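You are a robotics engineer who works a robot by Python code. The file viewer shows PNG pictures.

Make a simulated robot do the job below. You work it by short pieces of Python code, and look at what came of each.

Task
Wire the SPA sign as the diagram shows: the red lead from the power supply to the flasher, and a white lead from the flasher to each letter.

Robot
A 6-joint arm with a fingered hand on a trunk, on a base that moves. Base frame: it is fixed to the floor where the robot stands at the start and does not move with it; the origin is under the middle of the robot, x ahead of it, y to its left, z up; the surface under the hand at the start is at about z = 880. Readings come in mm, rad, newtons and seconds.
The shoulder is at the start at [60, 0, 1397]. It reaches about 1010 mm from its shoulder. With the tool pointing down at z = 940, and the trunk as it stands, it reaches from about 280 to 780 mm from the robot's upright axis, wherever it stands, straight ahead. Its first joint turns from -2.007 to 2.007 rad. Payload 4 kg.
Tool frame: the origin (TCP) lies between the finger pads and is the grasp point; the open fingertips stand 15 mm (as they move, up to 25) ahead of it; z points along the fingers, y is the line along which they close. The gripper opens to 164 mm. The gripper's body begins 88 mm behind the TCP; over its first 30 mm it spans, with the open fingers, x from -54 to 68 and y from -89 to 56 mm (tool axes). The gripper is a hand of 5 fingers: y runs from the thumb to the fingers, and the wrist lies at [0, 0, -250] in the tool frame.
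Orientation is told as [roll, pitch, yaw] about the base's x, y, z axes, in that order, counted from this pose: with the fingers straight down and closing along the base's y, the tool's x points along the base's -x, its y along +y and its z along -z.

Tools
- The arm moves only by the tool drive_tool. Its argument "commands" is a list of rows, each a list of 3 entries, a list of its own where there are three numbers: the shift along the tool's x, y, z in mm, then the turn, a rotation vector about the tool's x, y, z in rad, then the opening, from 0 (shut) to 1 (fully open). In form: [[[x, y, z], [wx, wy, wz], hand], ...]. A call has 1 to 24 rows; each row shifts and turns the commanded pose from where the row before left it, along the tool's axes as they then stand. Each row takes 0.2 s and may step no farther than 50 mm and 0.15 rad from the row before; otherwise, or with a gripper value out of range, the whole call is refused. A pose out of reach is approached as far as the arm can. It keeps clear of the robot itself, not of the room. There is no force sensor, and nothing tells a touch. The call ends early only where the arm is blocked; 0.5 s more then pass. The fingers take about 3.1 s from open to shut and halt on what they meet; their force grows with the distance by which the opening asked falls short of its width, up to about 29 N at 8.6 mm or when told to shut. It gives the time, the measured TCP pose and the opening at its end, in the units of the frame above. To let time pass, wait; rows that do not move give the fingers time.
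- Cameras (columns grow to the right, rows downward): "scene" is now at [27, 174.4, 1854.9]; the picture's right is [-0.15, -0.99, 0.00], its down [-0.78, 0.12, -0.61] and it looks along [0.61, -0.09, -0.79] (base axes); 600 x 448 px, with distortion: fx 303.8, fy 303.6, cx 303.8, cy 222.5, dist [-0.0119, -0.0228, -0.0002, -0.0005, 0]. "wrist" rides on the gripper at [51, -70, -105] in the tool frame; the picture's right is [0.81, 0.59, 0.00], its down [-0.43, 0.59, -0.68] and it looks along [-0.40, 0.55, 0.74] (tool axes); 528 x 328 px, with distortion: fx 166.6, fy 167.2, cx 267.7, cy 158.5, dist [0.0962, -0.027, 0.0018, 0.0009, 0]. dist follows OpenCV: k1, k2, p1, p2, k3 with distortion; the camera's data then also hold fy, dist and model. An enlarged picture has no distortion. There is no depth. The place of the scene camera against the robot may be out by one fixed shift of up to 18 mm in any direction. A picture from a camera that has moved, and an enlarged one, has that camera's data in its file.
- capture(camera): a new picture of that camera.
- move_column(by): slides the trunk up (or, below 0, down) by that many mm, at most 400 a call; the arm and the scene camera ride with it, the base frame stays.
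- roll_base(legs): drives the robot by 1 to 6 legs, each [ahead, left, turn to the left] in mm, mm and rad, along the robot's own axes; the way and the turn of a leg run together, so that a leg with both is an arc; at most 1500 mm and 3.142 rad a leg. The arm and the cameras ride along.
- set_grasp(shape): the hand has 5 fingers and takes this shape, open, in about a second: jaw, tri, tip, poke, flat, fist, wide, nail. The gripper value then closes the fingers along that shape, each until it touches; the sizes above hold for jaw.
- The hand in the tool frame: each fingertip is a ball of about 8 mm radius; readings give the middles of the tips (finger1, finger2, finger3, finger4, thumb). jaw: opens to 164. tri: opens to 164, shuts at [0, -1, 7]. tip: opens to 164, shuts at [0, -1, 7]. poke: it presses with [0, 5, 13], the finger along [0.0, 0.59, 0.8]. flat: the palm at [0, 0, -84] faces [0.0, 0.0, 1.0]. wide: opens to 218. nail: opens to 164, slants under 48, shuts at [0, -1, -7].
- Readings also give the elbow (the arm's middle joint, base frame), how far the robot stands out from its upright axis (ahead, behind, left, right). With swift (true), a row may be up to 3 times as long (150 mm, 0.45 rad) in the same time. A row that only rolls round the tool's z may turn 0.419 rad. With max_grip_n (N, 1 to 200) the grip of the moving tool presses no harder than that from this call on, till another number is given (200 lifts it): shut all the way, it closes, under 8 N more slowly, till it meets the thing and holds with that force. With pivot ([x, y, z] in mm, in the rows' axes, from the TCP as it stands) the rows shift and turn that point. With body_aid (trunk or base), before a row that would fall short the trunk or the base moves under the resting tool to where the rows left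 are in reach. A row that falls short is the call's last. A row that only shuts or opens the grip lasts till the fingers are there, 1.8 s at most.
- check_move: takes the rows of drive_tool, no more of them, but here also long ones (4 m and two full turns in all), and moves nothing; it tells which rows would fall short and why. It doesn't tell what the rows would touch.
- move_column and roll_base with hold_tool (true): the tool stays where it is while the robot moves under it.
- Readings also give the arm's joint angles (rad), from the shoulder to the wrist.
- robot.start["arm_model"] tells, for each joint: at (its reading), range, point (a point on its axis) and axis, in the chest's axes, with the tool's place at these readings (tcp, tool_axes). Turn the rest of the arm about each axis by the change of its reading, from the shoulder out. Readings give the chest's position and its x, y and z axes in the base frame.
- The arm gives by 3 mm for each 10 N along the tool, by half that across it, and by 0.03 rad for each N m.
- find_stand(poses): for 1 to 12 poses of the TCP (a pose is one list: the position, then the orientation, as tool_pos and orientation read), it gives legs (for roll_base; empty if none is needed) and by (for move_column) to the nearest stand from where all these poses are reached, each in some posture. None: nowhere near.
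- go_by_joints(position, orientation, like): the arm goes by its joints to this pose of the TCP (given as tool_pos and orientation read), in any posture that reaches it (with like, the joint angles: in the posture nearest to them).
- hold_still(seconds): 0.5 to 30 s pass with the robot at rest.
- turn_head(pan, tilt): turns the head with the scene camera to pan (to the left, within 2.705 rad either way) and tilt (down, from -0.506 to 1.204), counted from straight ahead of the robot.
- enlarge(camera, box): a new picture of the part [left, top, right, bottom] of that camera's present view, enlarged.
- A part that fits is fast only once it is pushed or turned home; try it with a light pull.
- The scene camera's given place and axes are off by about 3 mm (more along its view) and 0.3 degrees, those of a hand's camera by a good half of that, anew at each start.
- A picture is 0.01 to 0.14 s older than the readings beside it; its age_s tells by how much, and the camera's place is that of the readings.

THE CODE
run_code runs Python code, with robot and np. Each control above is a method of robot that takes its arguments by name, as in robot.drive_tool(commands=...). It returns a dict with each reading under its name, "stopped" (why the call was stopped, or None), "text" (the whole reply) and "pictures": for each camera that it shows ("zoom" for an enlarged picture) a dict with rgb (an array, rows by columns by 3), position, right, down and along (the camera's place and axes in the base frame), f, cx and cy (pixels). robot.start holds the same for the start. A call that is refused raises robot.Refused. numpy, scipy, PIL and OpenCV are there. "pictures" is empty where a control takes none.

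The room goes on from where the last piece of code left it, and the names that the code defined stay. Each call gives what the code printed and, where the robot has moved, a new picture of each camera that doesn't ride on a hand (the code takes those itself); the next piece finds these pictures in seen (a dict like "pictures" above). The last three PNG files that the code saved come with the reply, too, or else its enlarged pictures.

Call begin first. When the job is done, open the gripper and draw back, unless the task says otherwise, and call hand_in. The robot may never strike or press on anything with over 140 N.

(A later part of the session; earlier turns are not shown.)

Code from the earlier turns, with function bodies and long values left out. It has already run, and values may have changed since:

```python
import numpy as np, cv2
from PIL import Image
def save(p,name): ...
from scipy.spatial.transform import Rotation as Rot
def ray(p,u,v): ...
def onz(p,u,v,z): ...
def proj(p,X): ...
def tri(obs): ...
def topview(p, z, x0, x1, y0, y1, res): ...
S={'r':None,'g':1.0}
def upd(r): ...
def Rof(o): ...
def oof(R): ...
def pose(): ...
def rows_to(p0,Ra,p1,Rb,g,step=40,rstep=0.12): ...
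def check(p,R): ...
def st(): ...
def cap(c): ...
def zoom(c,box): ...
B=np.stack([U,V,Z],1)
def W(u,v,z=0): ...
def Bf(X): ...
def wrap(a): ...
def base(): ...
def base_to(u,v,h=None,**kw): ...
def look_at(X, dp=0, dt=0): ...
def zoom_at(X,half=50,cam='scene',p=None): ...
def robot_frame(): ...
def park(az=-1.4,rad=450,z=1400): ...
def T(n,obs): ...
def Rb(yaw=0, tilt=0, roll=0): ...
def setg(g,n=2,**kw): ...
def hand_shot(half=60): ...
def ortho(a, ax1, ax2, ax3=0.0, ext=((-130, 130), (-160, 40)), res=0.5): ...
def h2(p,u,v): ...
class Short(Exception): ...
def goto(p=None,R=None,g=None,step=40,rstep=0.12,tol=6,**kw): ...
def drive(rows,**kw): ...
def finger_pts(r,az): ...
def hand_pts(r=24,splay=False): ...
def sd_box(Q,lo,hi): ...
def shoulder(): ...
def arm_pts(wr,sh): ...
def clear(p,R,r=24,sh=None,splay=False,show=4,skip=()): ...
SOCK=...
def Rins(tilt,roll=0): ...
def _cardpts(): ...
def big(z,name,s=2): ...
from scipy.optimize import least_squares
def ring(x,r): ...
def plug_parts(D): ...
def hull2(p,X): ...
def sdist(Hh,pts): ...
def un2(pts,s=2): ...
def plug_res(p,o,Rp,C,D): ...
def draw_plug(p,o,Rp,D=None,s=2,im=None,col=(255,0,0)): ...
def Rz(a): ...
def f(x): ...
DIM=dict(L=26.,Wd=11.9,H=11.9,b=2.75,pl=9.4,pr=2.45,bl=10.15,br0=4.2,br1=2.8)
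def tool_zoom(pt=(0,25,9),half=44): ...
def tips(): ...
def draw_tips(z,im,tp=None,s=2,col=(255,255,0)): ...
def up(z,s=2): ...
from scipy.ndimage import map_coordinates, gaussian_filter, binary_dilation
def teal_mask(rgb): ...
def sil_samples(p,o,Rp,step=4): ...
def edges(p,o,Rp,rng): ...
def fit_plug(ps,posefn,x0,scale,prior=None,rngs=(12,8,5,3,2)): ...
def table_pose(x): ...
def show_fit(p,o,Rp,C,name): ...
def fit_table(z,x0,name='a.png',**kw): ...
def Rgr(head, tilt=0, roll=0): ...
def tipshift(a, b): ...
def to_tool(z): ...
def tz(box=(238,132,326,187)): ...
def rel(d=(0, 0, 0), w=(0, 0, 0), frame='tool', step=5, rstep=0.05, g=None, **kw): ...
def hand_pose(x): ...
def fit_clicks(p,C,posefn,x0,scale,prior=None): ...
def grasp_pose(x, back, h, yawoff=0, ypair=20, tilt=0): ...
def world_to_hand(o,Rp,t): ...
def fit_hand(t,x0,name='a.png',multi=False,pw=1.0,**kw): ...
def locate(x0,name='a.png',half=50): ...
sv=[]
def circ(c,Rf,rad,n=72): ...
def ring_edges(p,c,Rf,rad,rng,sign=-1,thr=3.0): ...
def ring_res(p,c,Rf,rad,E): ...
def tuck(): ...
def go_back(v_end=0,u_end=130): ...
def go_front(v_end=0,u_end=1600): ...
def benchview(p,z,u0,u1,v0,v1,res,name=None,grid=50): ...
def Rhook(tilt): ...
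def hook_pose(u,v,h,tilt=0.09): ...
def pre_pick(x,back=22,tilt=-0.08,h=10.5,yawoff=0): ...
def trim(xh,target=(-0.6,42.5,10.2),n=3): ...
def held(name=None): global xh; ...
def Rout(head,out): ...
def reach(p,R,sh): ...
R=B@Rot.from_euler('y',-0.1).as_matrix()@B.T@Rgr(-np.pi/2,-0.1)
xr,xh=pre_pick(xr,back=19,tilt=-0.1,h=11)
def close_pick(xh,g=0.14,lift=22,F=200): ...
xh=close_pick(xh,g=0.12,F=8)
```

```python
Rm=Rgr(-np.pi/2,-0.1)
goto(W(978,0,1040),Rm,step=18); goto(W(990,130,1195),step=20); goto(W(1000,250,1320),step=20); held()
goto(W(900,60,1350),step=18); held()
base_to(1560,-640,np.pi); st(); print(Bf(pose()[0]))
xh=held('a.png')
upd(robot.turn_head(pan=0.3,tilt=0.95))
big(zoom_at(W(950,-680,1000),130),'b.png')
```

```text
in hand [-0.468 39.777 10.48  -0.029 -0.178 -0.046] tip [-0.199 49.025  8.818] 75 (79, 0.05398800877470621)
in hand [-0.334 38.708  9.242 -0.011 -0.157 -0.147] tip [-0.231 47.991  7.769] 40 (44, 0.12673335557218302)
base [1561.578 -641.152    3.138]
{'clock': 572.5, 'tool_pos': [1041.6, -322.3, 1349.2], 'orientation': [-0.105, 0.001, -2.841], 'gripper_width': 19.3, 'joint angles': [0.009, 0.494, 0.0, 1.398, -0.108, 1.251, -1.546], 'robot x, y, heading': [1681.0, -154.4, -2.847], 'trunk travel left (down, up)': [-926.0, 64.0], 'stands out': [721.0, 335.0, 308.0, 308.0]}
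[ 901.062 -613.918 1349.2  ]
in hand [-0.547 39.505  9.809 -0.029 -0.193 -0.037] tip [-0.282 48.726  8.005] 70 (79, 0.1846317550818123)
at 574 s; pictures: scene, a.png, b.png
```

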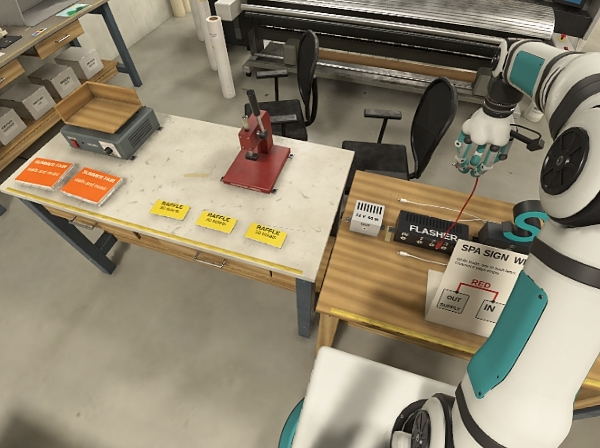

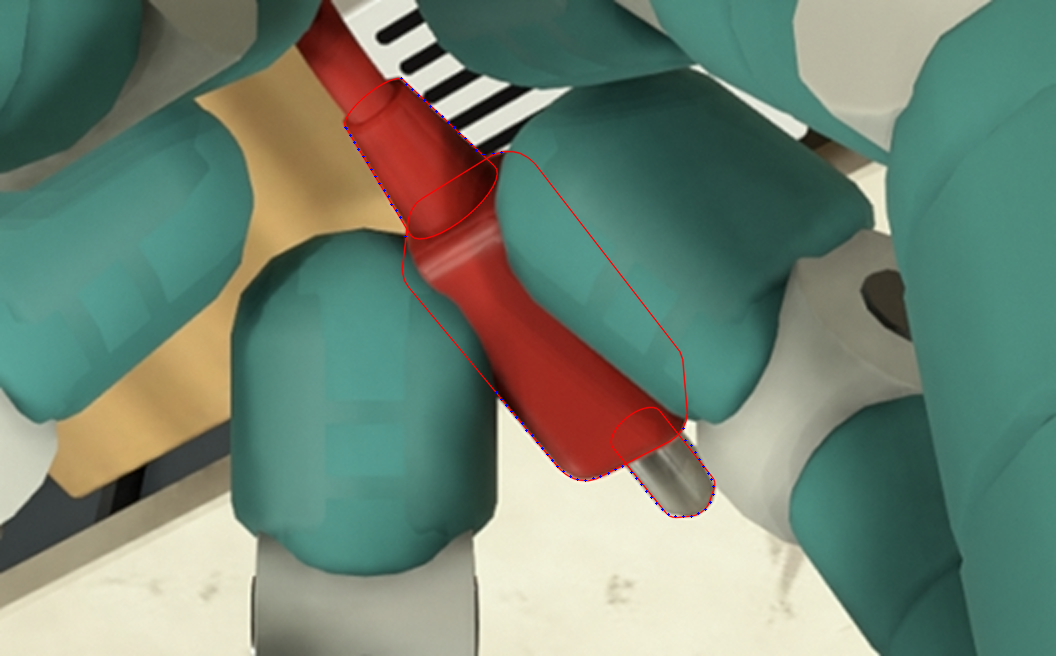

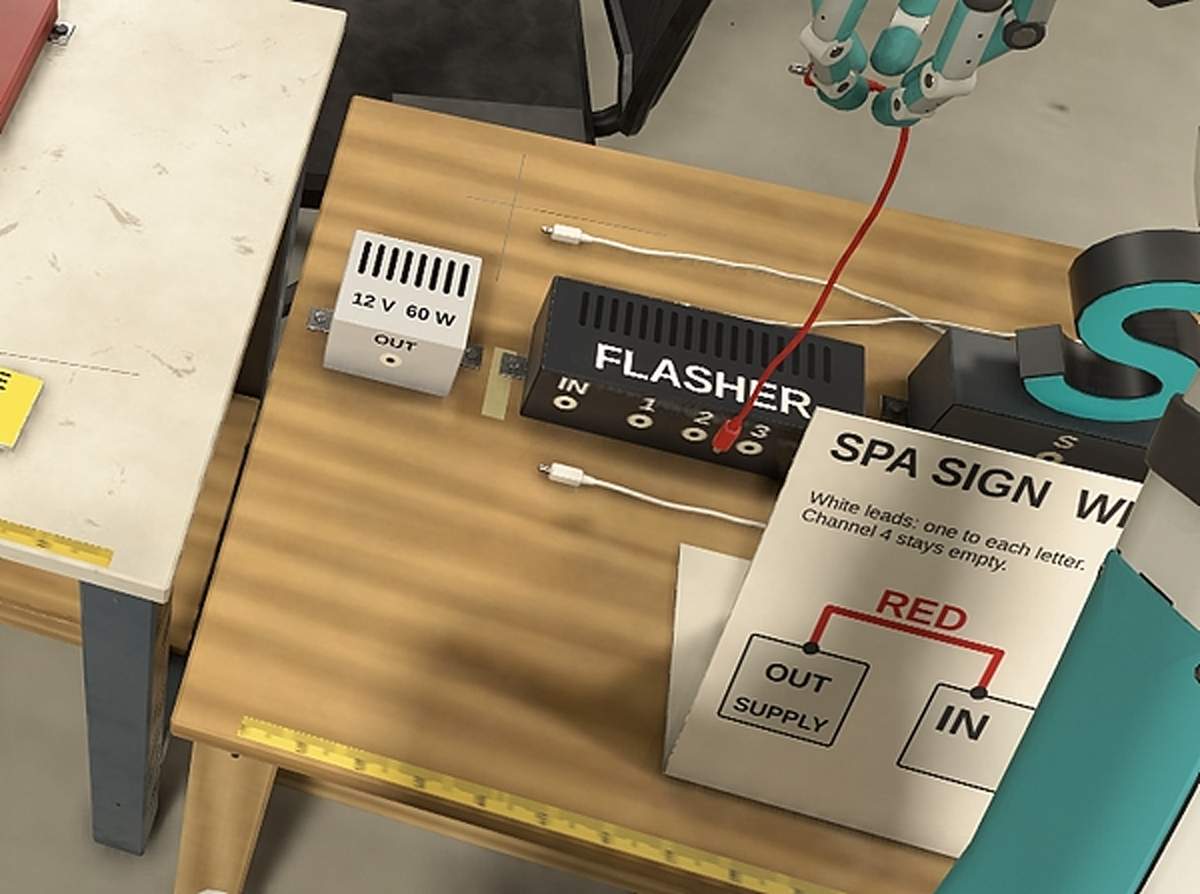

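```python
base_to(1600,-720,np.pi)
goto(W(935,-720,1295),Rgr(-np.pi/2+0.5,-0.1),step=12)
upd(robot.hold_still(seconds=1.5))
goto(W(1040,-710,1255),step=9)
goto(W(1120,-720,1195),Rgr(-np.pi/2+0.4,-0.1),step=12)
big(zoom_at(W(1000,-740,920),90),'a.png')
goto(W(1150,-790,1100),Rgr(-np.pi/2-0.2,-0.1),step=14,rstep=0.1)
goto(W(1100,-855,1010),Rgr(-np.pi/2-0.9,-0.1),step=14,rstep=0.1)
big(zoom_at(W(1000,-740,920),90),'b.png'); st()
```

```text
base [1600.224 -722.065    3.139]
{'clock': 591.8, 'tool_pos': [1304.7, -492.5, 1010.2], 'orientation': [-0.106, 0.0, 2.541], 'gripper_width': 19.4, 'joint angles': [-0.314, 0.805, 0.0, 1.923, -0.079, 0.511, -0.29], 'robot x, y, heading': [1741.5, -220.2, -2.846], 'trunk travel left (down, up)': [-926.0, 64.0], 'stands out': [577.0, 336.0, 308.0, 321.0]}
at 592 s; pictures: scene, a.png, b.png
```

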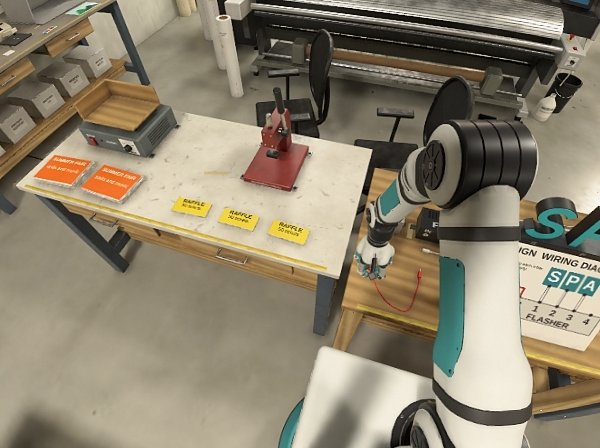

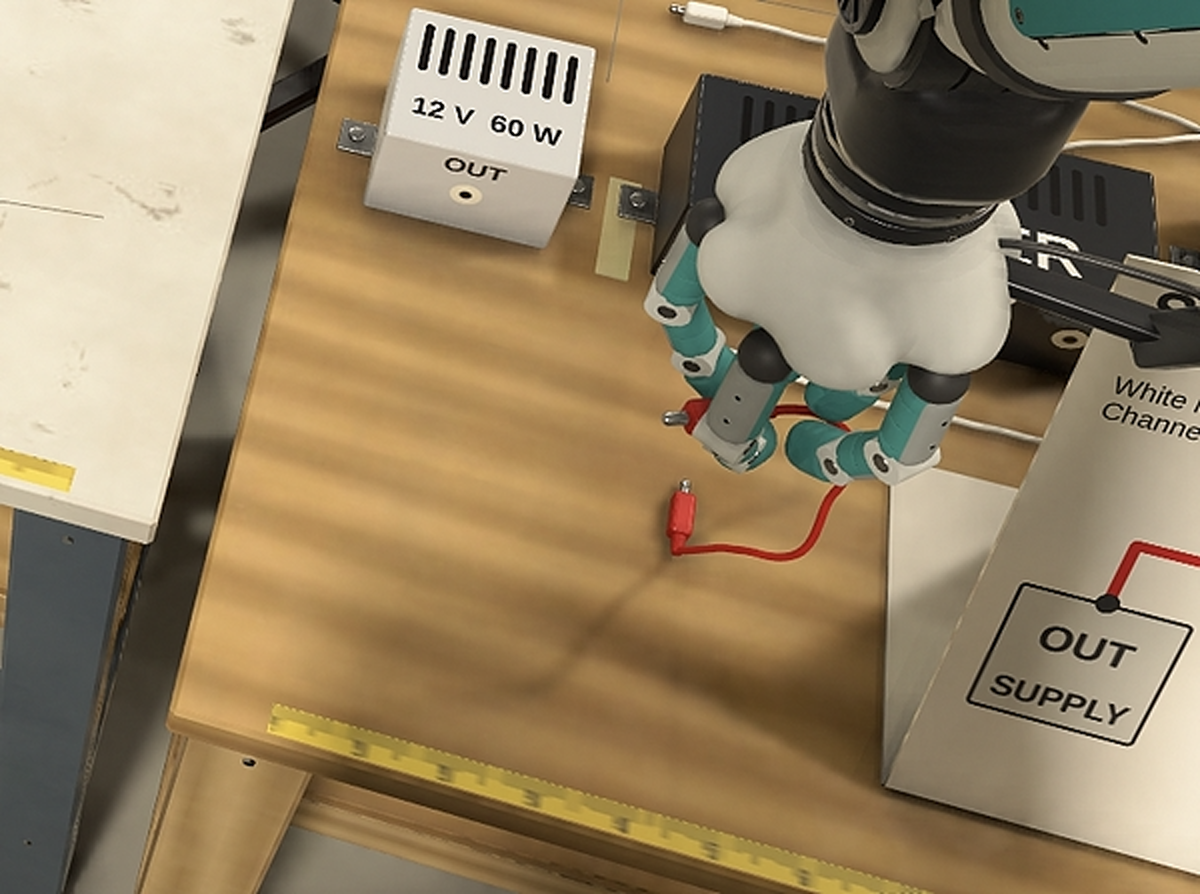

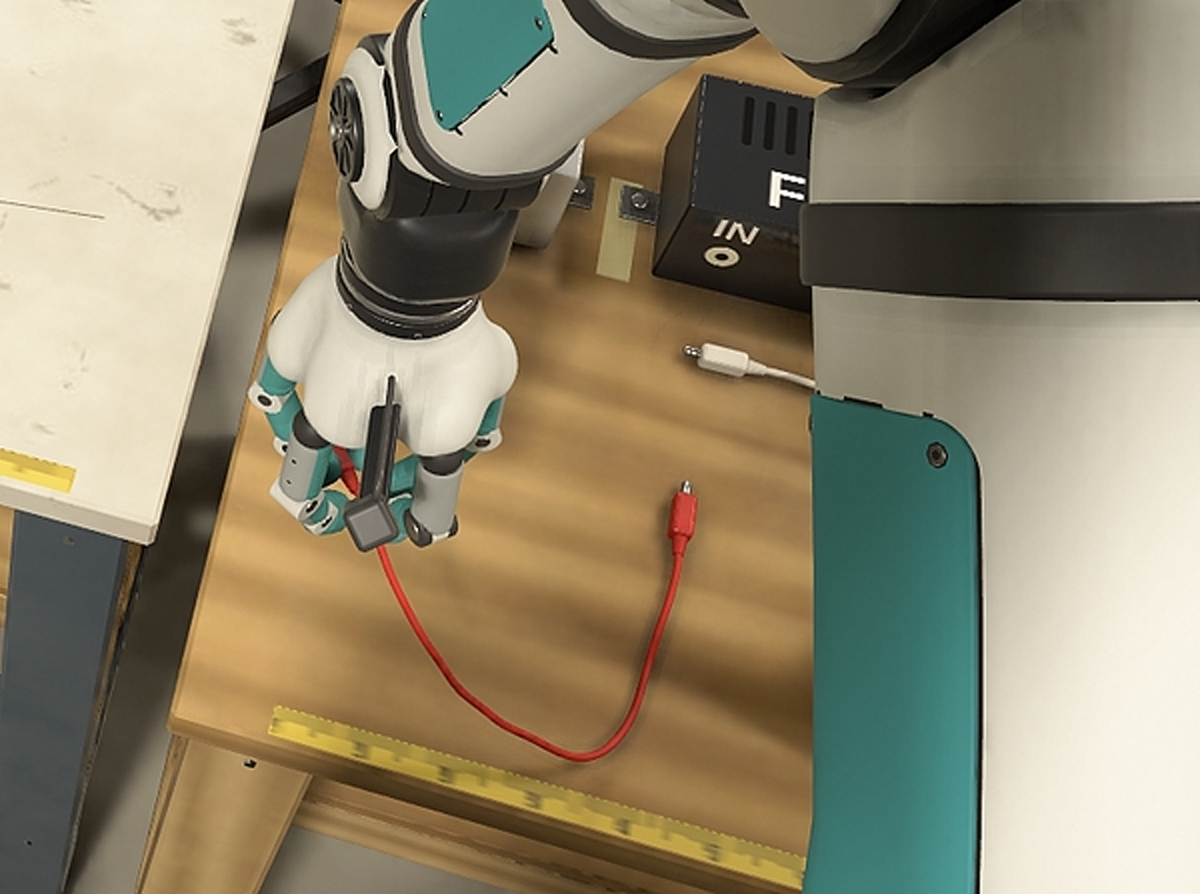

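```python
def tip_tool(x=None):
    o,Rp=hand_pose(xh if x is None else x); return o+DIM['pl']*Rp[:,0]
def tip_to(T,R,**kw): return goto(W(*T)-R@tip_tool(),R,**kw)
SOCK['OUT']=(844,-818,914)
goto(W(1010,-840,955),Rgr(-np.pi+0.2,-0.05),step=14,rstep=0.1)
R=Rins(0.0)
ov=[]
for i,d in enumerate([(45,-12,10),(25,-4,0),(16,0,0)]):
    tip_to(np.array(SOCK['OUT'])+d,R,step=8)
    t=tz((256,146,344,201)); ov.append(t); big(t,'abc'[i]+'.png'); print(Bf(t['tool'][0]),proj(t['world'],W(*SOCK['OUT']))*2)
t=tz(); xh=fit_hand(t,xh,None,pw=0.3,rngs=(6,4,2))
```

```text
[ 936.307 -832.579  932.7  ] [[555.976 545.989]]
[ 916.616 -821.524  921.072] [[582.071 502.872]]
[ 907.702 -818.596  921.888] [[567.964 431.104]]
in hand [-0.233 38.962  9.247 -0.014 -0.151  0.123] tip [-0.103 48.254  7.836] 61 (75, 0.11124705029649169)
at 599 s; pictures: scene, a.png, b.png, c.png
```

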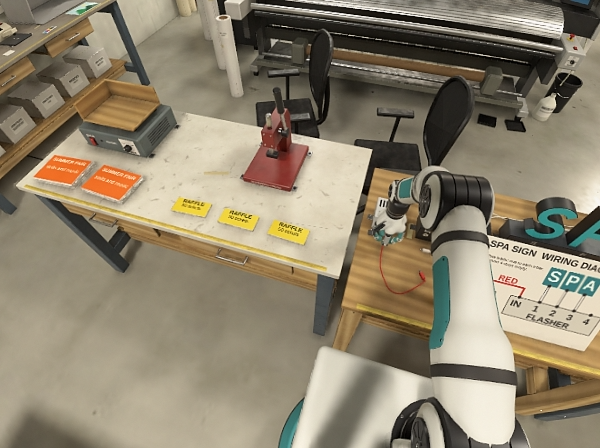

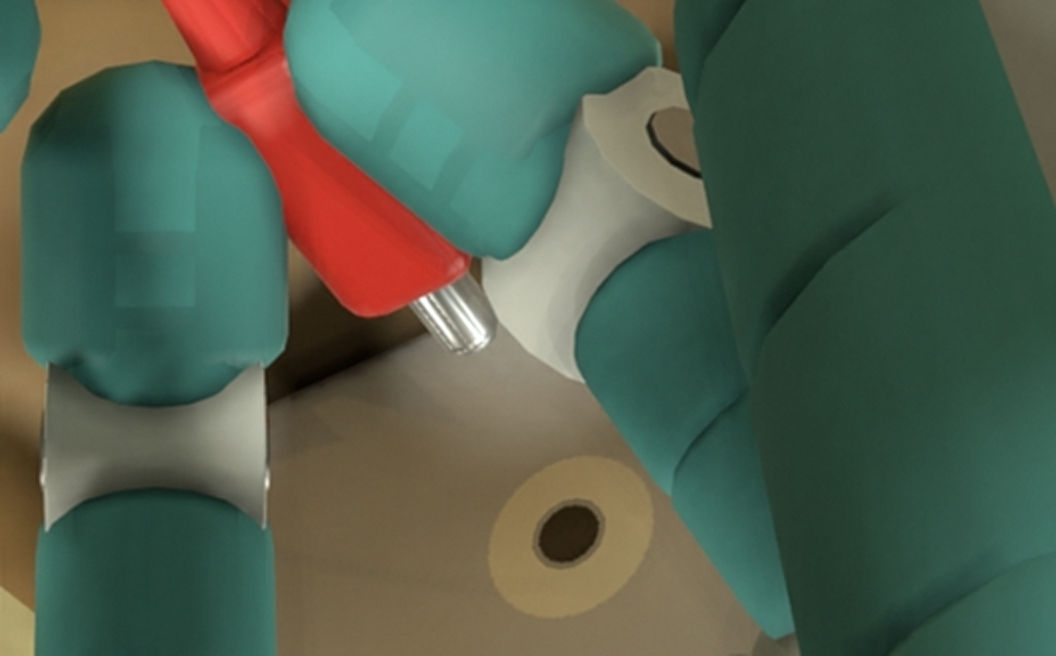

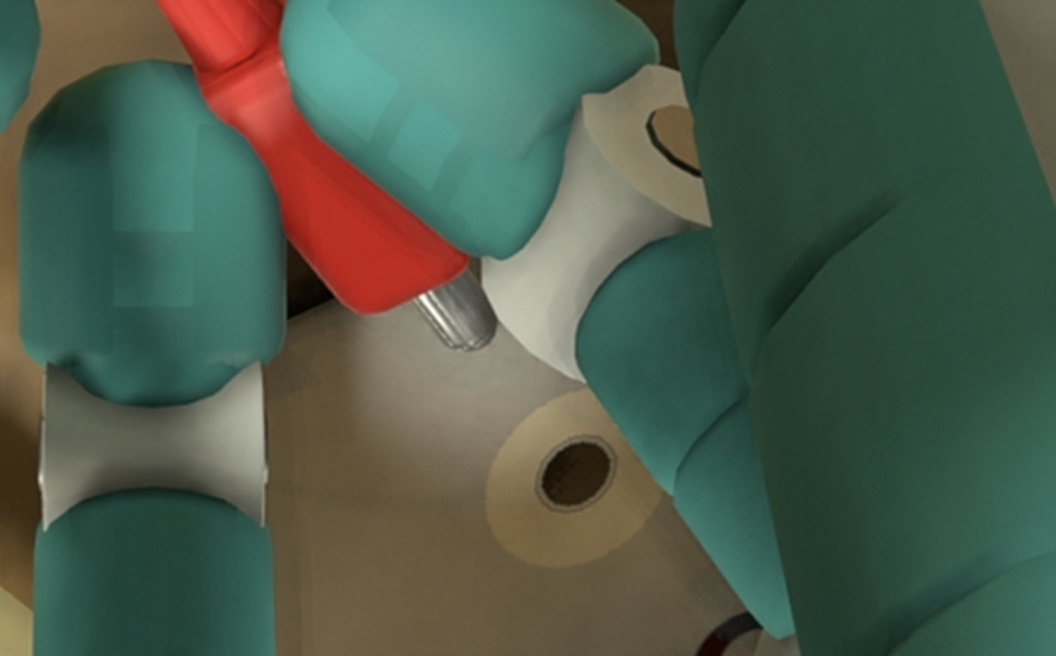

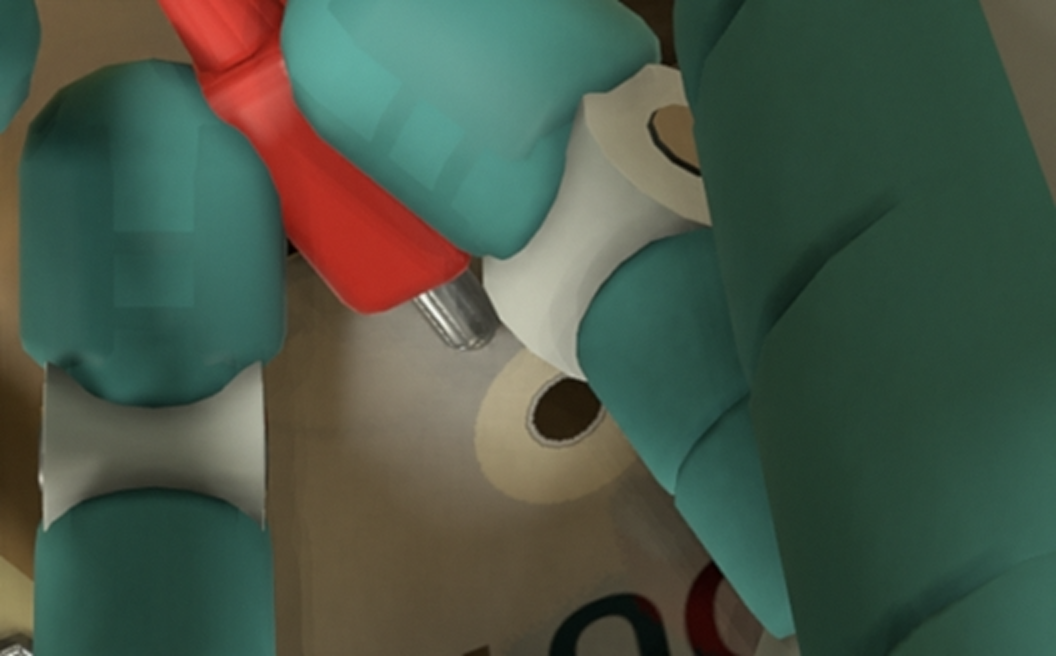

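```python
def hole_fit(zw,c0,U0,rad0=3.3,rngs=(9,5,3)):
    y=np.array([c0[1],c0[2],rad0])
    for rng in rngs:
        E=ring_edges(zw,W(U0,y[0],y[1]),B,y[2],rng,sign=1,thr=2.0)
        s=least_squares(lambda y:np.r_[ring_res(zw,W(U0,y[0],y[1]),B,y[2],E),(y[2]-rad0)*10],y,loss='cauchy',f_scale=0.7); y=s.x
    return y,len(E),float(np.median(np.abs(s.fun)))
def onu(p,u,v,U0):
    o,w=ray(p,u,v); return Bf(o+w*(U0-Bf(o)[0])/Bf(w)[0])
cl=[(568,533),(576,473),(565,411)]
T('OUT',[h2(t['world'],*c) for t,c in zip(ov,cl)])
for t,c in zip(ov,cl):
    zw=t['world']; c0=onu(*h2(zw,*c),844.5); print(c0,hole_fit(zw,c0,844.5))
print('bottom edge',Bf(onz(*h2(ov[0]['world'],350,366),880)),Bf(onz(*h2(ov[1]['world'],310,309),880)))
for p,c in zip(sv,[(580,382),(575,391),(560,376)]): print('A',hole_fit(p,onu(*h2(p,*c),784.5),784.5))
print('tip now',Bf(ov[2]['tool'][0]+ov[2]['tool'][1]@tip_tool()))
```

```text
OUT [ 850.1 -820.9  916.7] [1.1, 1.02, 0.5]
[ 844.5   -819.688  913.313] (array([-819.706,  913.379,    3.3  ]), 72, 0.014694099004018475)
[ 844.5   -818.126  910.909] (array([-818.056,  910.903,    3.342]), 72, 0.23472272645535527)
[ 844.5   -818.252  912.111] (array([-818.456,  911.882,    3.278]), 57, 0.21214565674793887)
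bottom edge [ 845.685 -797.086  880.   ] [ 848.211 -793.737  880.   ]
A (array([ 40.082, 913.838,   3.282]), 72, 0.21825855058195137)
A (array([ 40.645, 914.424,   3.276]), 72, 0.012614566237291378)
A (array([ 41.017, 913.757,   3.284]), 72, 0.21200212903353036)
tip now [ 859.451 -818.316  914.037]
at 599 s; pictures: none, as the robot has not moved
```

```python
SOCK['OUT']=(847,-819.7,914.3)
BOX=(250,140,338,195)
def see_hole(t,name,guess=None):
    zw=t['world']; c=np.array(SOCK[name] if guess is None else guess,float); y,n,e=hole_fit(zw,c,SOCK[name][0])
    cw=W(SOCK[name][0],y[0],y[1]); p,R=t['tool']; return R.T@(cw-p),n,e,y
def draw_sock(t,ct,im):
    Rf=t['tool'][1].T@B
    for rad in (3.28,9.1):
        P=(proj(t,circ(ct,Rf,rad))+0.5)*2-0.5; cv2.polylines(im,[np.round(P*16).astype(np.int32)],True,(0,255,0),1,cv2.LINE_AA,4)
    return im
def status(name,out='a.png',guess=None,fit=True,ct=None):
    global xh
    t=tz(BOX)
    if fit: xh=fit_hand(t,xh,None,pw=0.5,rngs=(4,3,2))
    if ct is None: ct,n,e,y=see_hole(t,name,guess); print('hole',y,n,round(e,2))
    d=B.T@t['tool'][1]@(ct-tip_tool()); print('hole - tip (bench)',d,'tcp',Bf(t['tool'][0]))
    if out: Image.fromarray(draw_sock(t,ct,draw_plug(t,*hand_pose(xh),col=(0,0,255)))).save(out)
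    S['t']=t; S['ct']=ct
    return d
d=status('OUT','a.png')
rel(d+[6,0,0],frame='bench',step=3)
d=status('OUT','b.png')
```

```text
in hand [-0.227 38.99   9.226 -0.009 -0.136  0.161] tip [-0.145 48.302  7.949] 55 (69, 0.048592976636659846)
hole [-819.405  914.123    3.222] 58 0.24
hole - tip (bench) [-12.404  -1.131   0.198] tcp [ 907.702 -818.596  921.888]
in hand [-0.185 39.218  9.259 -0.016 -0.154  0.188] tip [-0.031 48.506  7.821] 58 (70, 0.053315931729525964)
hole [-819.667  914.941    3.203] 50 0.19
hole - tip (bench) [-5.98  -1.074  0.772] tcp [ 901.477 -818.939  922.037]
at 600 s; pictures: scene, a.png, b.png
```

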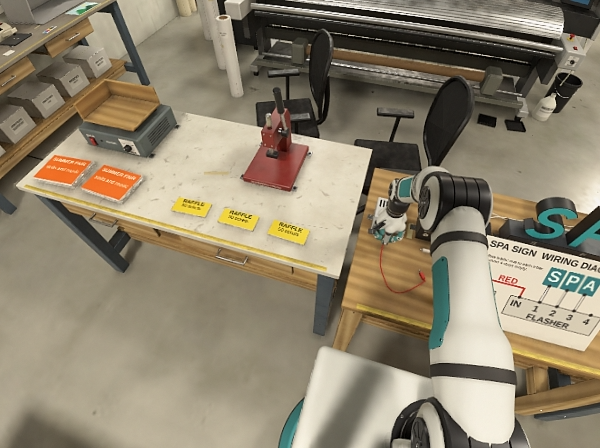

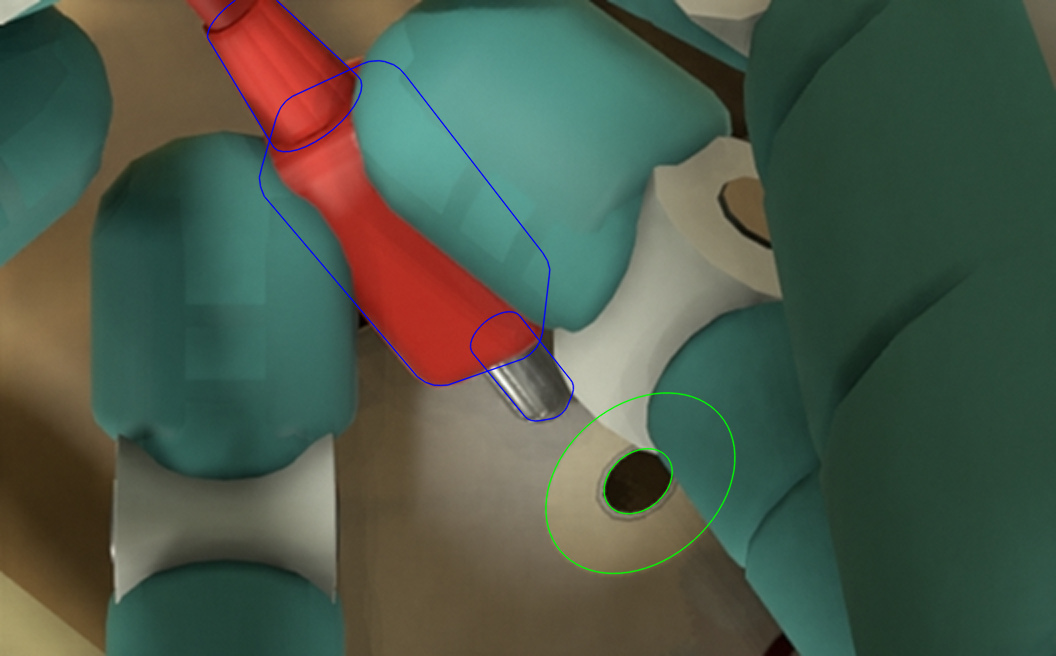

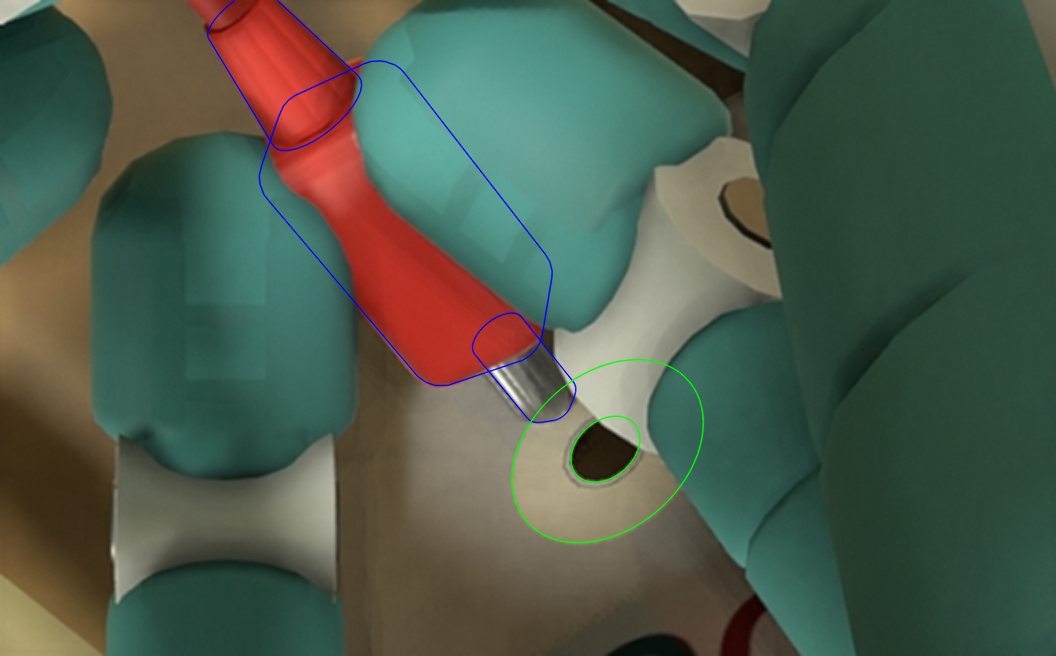

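```python
def step_in(dv,name,out):
    rel(dv,frame='bench',step=2); t=S['t']
    ct=S['ct']-(t['tool'][1].T@B)@np.array(dv,float)
    t=tz(BOX); ct,n,e=ring_track(t,ct); print('ring',n,round(e,2)); tips()
    return status(name,out,ct=ct)
def ring_edges2(p,c,Rf,rad,rng):
    rgb=np.asarray(p['rgb']).astype(np.float32); lab=gaussian_filter(cv2.cvtColor(rgb/255,cv2.COLOR_RGB2Lab),(1.0,1.0,0)); Lm=lab[...,0]+1.5*lab[...,2]
    tm=teal_mask(rgb); Hh,Ww=tm.shape
    P=proj(p,circ(c,Rf,rad)); cc=proj(p,c)[0]; t=np.roll(P,-1,0)-np.roll(P,1,0); n=np.stack([t[:,1],-t[:,0]],1); n/=np.linalg.norm(n,axis=1)[:,None]; n*=np.sign(((P-cc)*n).sum(1))[:,None]
    ts=np.arange(-rng,rng+.01,0.25); out=[]; occ=[hull2(p,hand_pose(xh)[0]+X@hand_pose(xh)[1].T) for k,X in plug_parts(DIM).items() if k!='boot']
    for a,b in zip(P,n):
        Q=a+ts[:,None]*b
        if Q.min()<2 or Q[:,0].max()>Ww-3 or Q[:,1].max()>Hh-3: continue
        if min(sdist(o,a[None])[0] for o in occ)<rng+1: continue
        if b@np.array([0.75,-0.66])>0.35: continue
        prof=map_coordinates(Lm,[Q[:,1],Q[:,0]],order=1); g=-np.gradient(prof)*4
        g[tm[np.round(Q[:,1]).astype(int),np.round(Q[:,0]).astype(int)]]=0; i=g.argmax()
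        if g[i]>1.2 and 0<i<len(ts)-1 and g[i-1]>0 and g[i+1]>0: out.append(Q[i])
    return np.array(out).reshape(-1,2)
def ring_track(t,ct,rngs=(12,6,3)):
    # two free directions: along the socket axis and sideways; the height is kept as predicted
    Rf=t['tool'][1].T@B; y=np.zeros(2); f=lambda y:ct+Rf@np.array([y[0],y[1],0])
    for rng in rngs:
        E=ring_edges2(t,f(y),Rf,9.1,rng)
        if len(E)<6: return f(y),len(E),9
        s=least_squares(lambda y:np.r_[ring_res(t,f(y),Rf,9.1,E),y*0.1],y,loss='cauchy',f_scale=0.7); y=s.x
    return f(y),len(E),float(np.median(np.abs(s.fun)))
d=step_in([-4.5,-1.1,0.3],'OUT','a.png')
d=step_in([-3,np.clip(d[1],-1,1),0],'OUT','b.png')
```

```text
ring 39 0.2
w 19.2 tips [[17.1, -4.7, 7.0], [9.9, 15.2, 5.5], [-10.7, 15.0, 6.8], [-16.4, -5.6, 6.4], [-0.6, -17.6, 6.1]] tcp [ 898.5 -821.   923.4]
in hand [-0.555 39.53   9.679 -0.016 -0.167  0.122] tip [-0.408 48.797  8.113] 60 (70, 0.059714853634589275)
hole - tip (bench) [-0.391  0.406  0.765] tcp [ 896.638 -820.907  922.047]
ring 35 0.23
w 19.2 tips [[17.1, -4.7, 7.0], [10.3, 13.8, 5.9], [-11.1, 14.6, 7.4], [-16.4, -5.6, 6.4], [-0.6, -17.6, 6.1]] tcp [ 896.7 -820.4  923.2]
in hand [-0.608 39.438  9.821 -0.024 -0.188  0.028] tip [-0.387 48.669  8.061] 64 (71, 0.1129519644070153)
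hole - tip (bench) [ 1.479 -0.282  0.713] tcp [ 894.966 -821.107  921.533]
at 601 s; pictures: scene, a.png, b.png
```

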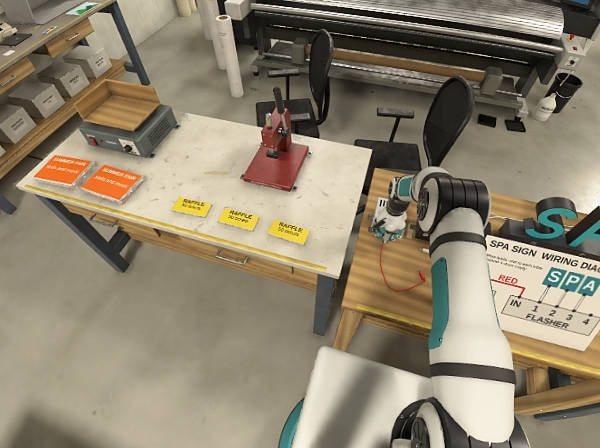

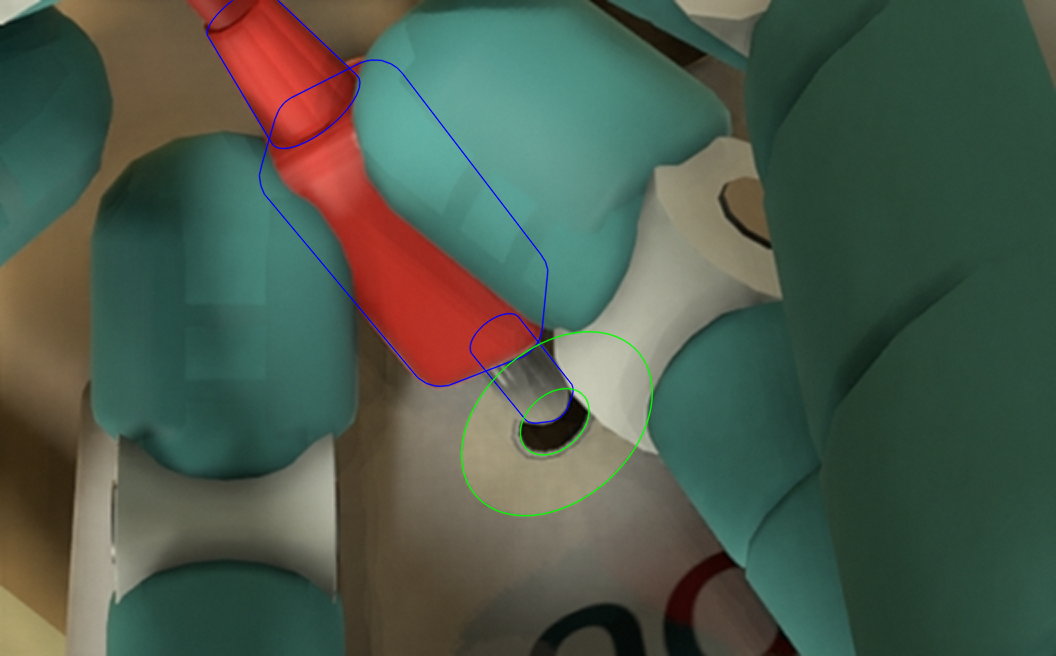

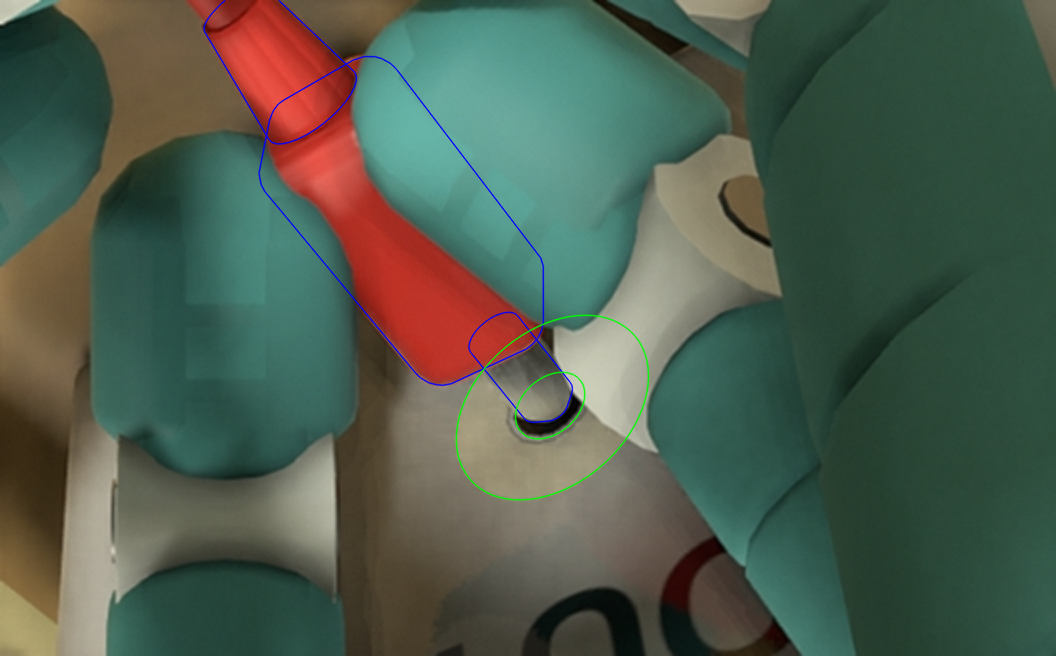

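```python
def crop(t,s=4,box=(170,110,370,290)):
    a=np.asarray(t['rgb'])[box[1]:box[3],box[0]:box[2]]; return cv2.resize(a,None,fx=s,fy=s,interpolation=cv2.INTER_CUBIC)
c0=crop(S['t'],3)
d=step_in([-3,0,0],'OUT','a.png'); c1=crop(S['t'],3)
Image.fromarray(np.hstack([c0,c1])).save('b.png')
```

```text
ring 33 0.24
w 18.9 tips [[17.1, -4.7, 7.0], [11.1, 13.5, 6.0], [-10.0, 14.2, 5.2], [-16.4, -5.6, 6.4], [-0.6, -17.6, 6.1]] tcp [ 895.2 -821.3  923.8]
in hand [-0.249 38.981  9.989 -0.068 -0.283 -0.017] tip [ 0.366 47.987  7.366] 62 (72, 0.16844384735853324)
hole - tip (bench) [ 2.118  0.149 -0.012] tcp [ 893.247 -820.74   923.373]
at 602 s; pictures: scene, a.png, b.png
```

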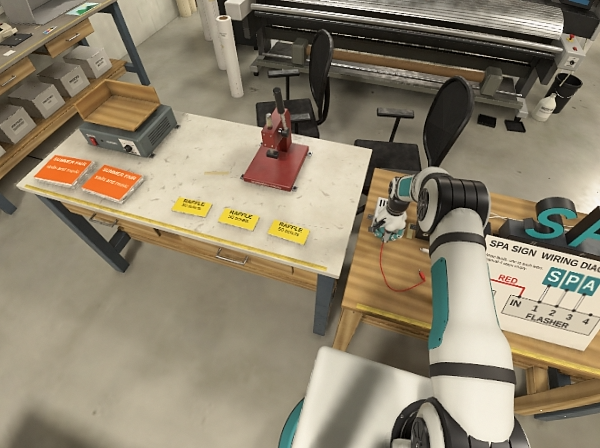

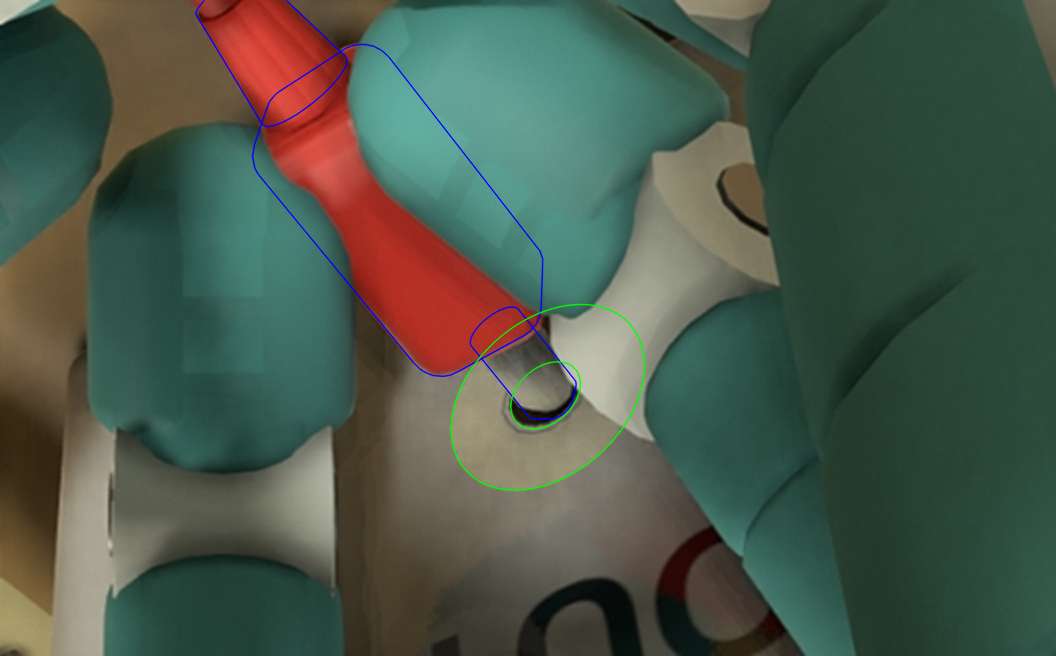

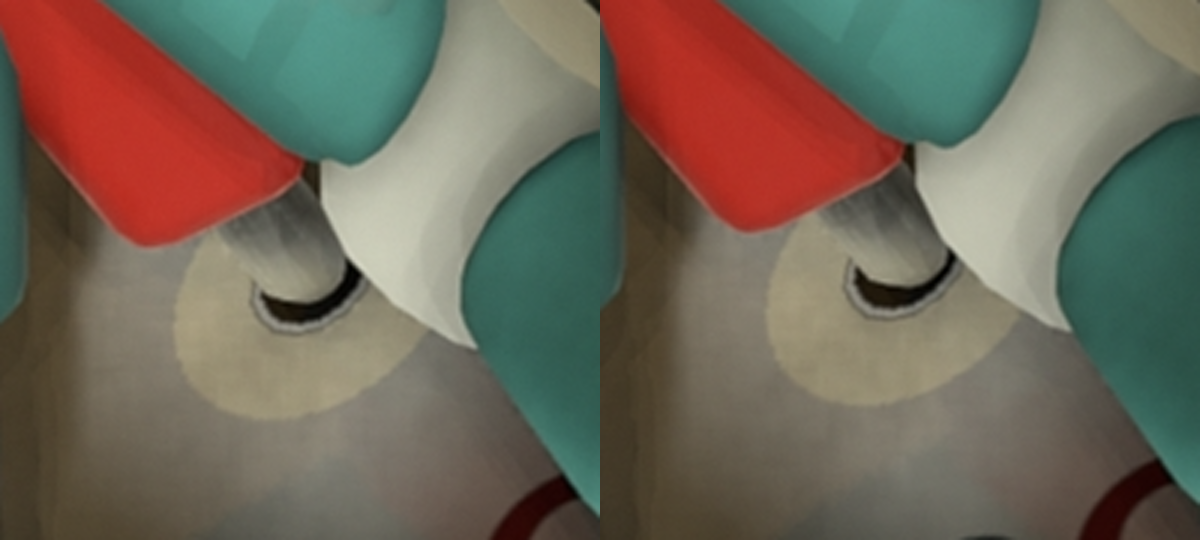

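```python
def pivot_rot(wb,pt=None,n=None,shift=(0,0,0)):
    # rotate by bench rotation vector wb about the tool point pt
    Rq=B.T@pose()[1]; w=Rq.T@np.array(wb,float); n=n or int(np.ceil(np.linalg.norm(w)/0.025)); pt=tip_tool() if pt is None else np.array(pt,float)
    return drive([[(Rq.T@np.array(shift,float)/n).tolist(),(w/n).tolist(),S['g']]]*n,pivot=[float(a) for a in pt])
d=step_in([2.5,0,0],'OUT',None)
pivot_rot([0,0.12,0],pt=S['ct']); tips()
t=tz(BOX); ct,n,e=ring_track(t,S['ct']); d=status('OUT','a.png',ct=ct); c0=crop(S['t'],3)
d=step_in([-3,0,0.5],'OUT','b.png'); c1=crop(S['t'],3)
Image.fromarray(np.hstack([c0,c1])).save('c.png')
```

```text
ring 35 0.22
w 19.6 tips [[17.1, -4.7, 7.0], [11.1, 13.5, 6.0], [-10.0, 14.2, 5.2], [-16.4, -5.6, 6.4], [-0.3, -16.5, 5.9]] tcp [ 895.4 -821.5  923.7]
in hand [-0.276 39.091  9.996 -0.067 -0.277 -0.049] tip [ 0.334 48.112  7.425] 60 (71, 0.14890049636573857)
hole - tip (bench) [2.024 0.248 0.047] tcp [ 893.502 -820.94   923.415]
w 20.6 tips [[17.1, -4.7, 7.0], [10.9, 14.3, 7.1], [-10.8, 14.8, 6.4], [-16.4, -5.6, 6.4], [-0.6, -18.2, 6.3]] tcp [ 896.  -820.4  918.1]
in hand [-0.26  38.869  9.434 -0.001 -0.146  0.041] tip [-0.253 48.169  8.067] 61 (66, 0.15386811504362116)
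hole - tip (bench) [0.532 0.212 0.454] tcp [ 895.175 -822.656  916.924]
ring 32 0.23
w 18.2 tips [[17.1, -4.7, 7.0], [10.9, 14.3, 7.1], [-10.8, 14.8, 6.4], [-16.4, -5.6, 6.4], [0.4, -18.1, 7.1]] tcp [ 893.3 -821.   918.3]
in hand [-0.342 38.388  9.464  0.008 -0.129  0.077] tip [-0.413 47.709  8.25 ] 61 (67, 0.1832659362788573)
hole - tip (bench) [2.415 0.35  0.198] tcp [ 894.384 -820.257  918.308]
at 605 s; pictures: scene, a.png, b.png, c.png
```

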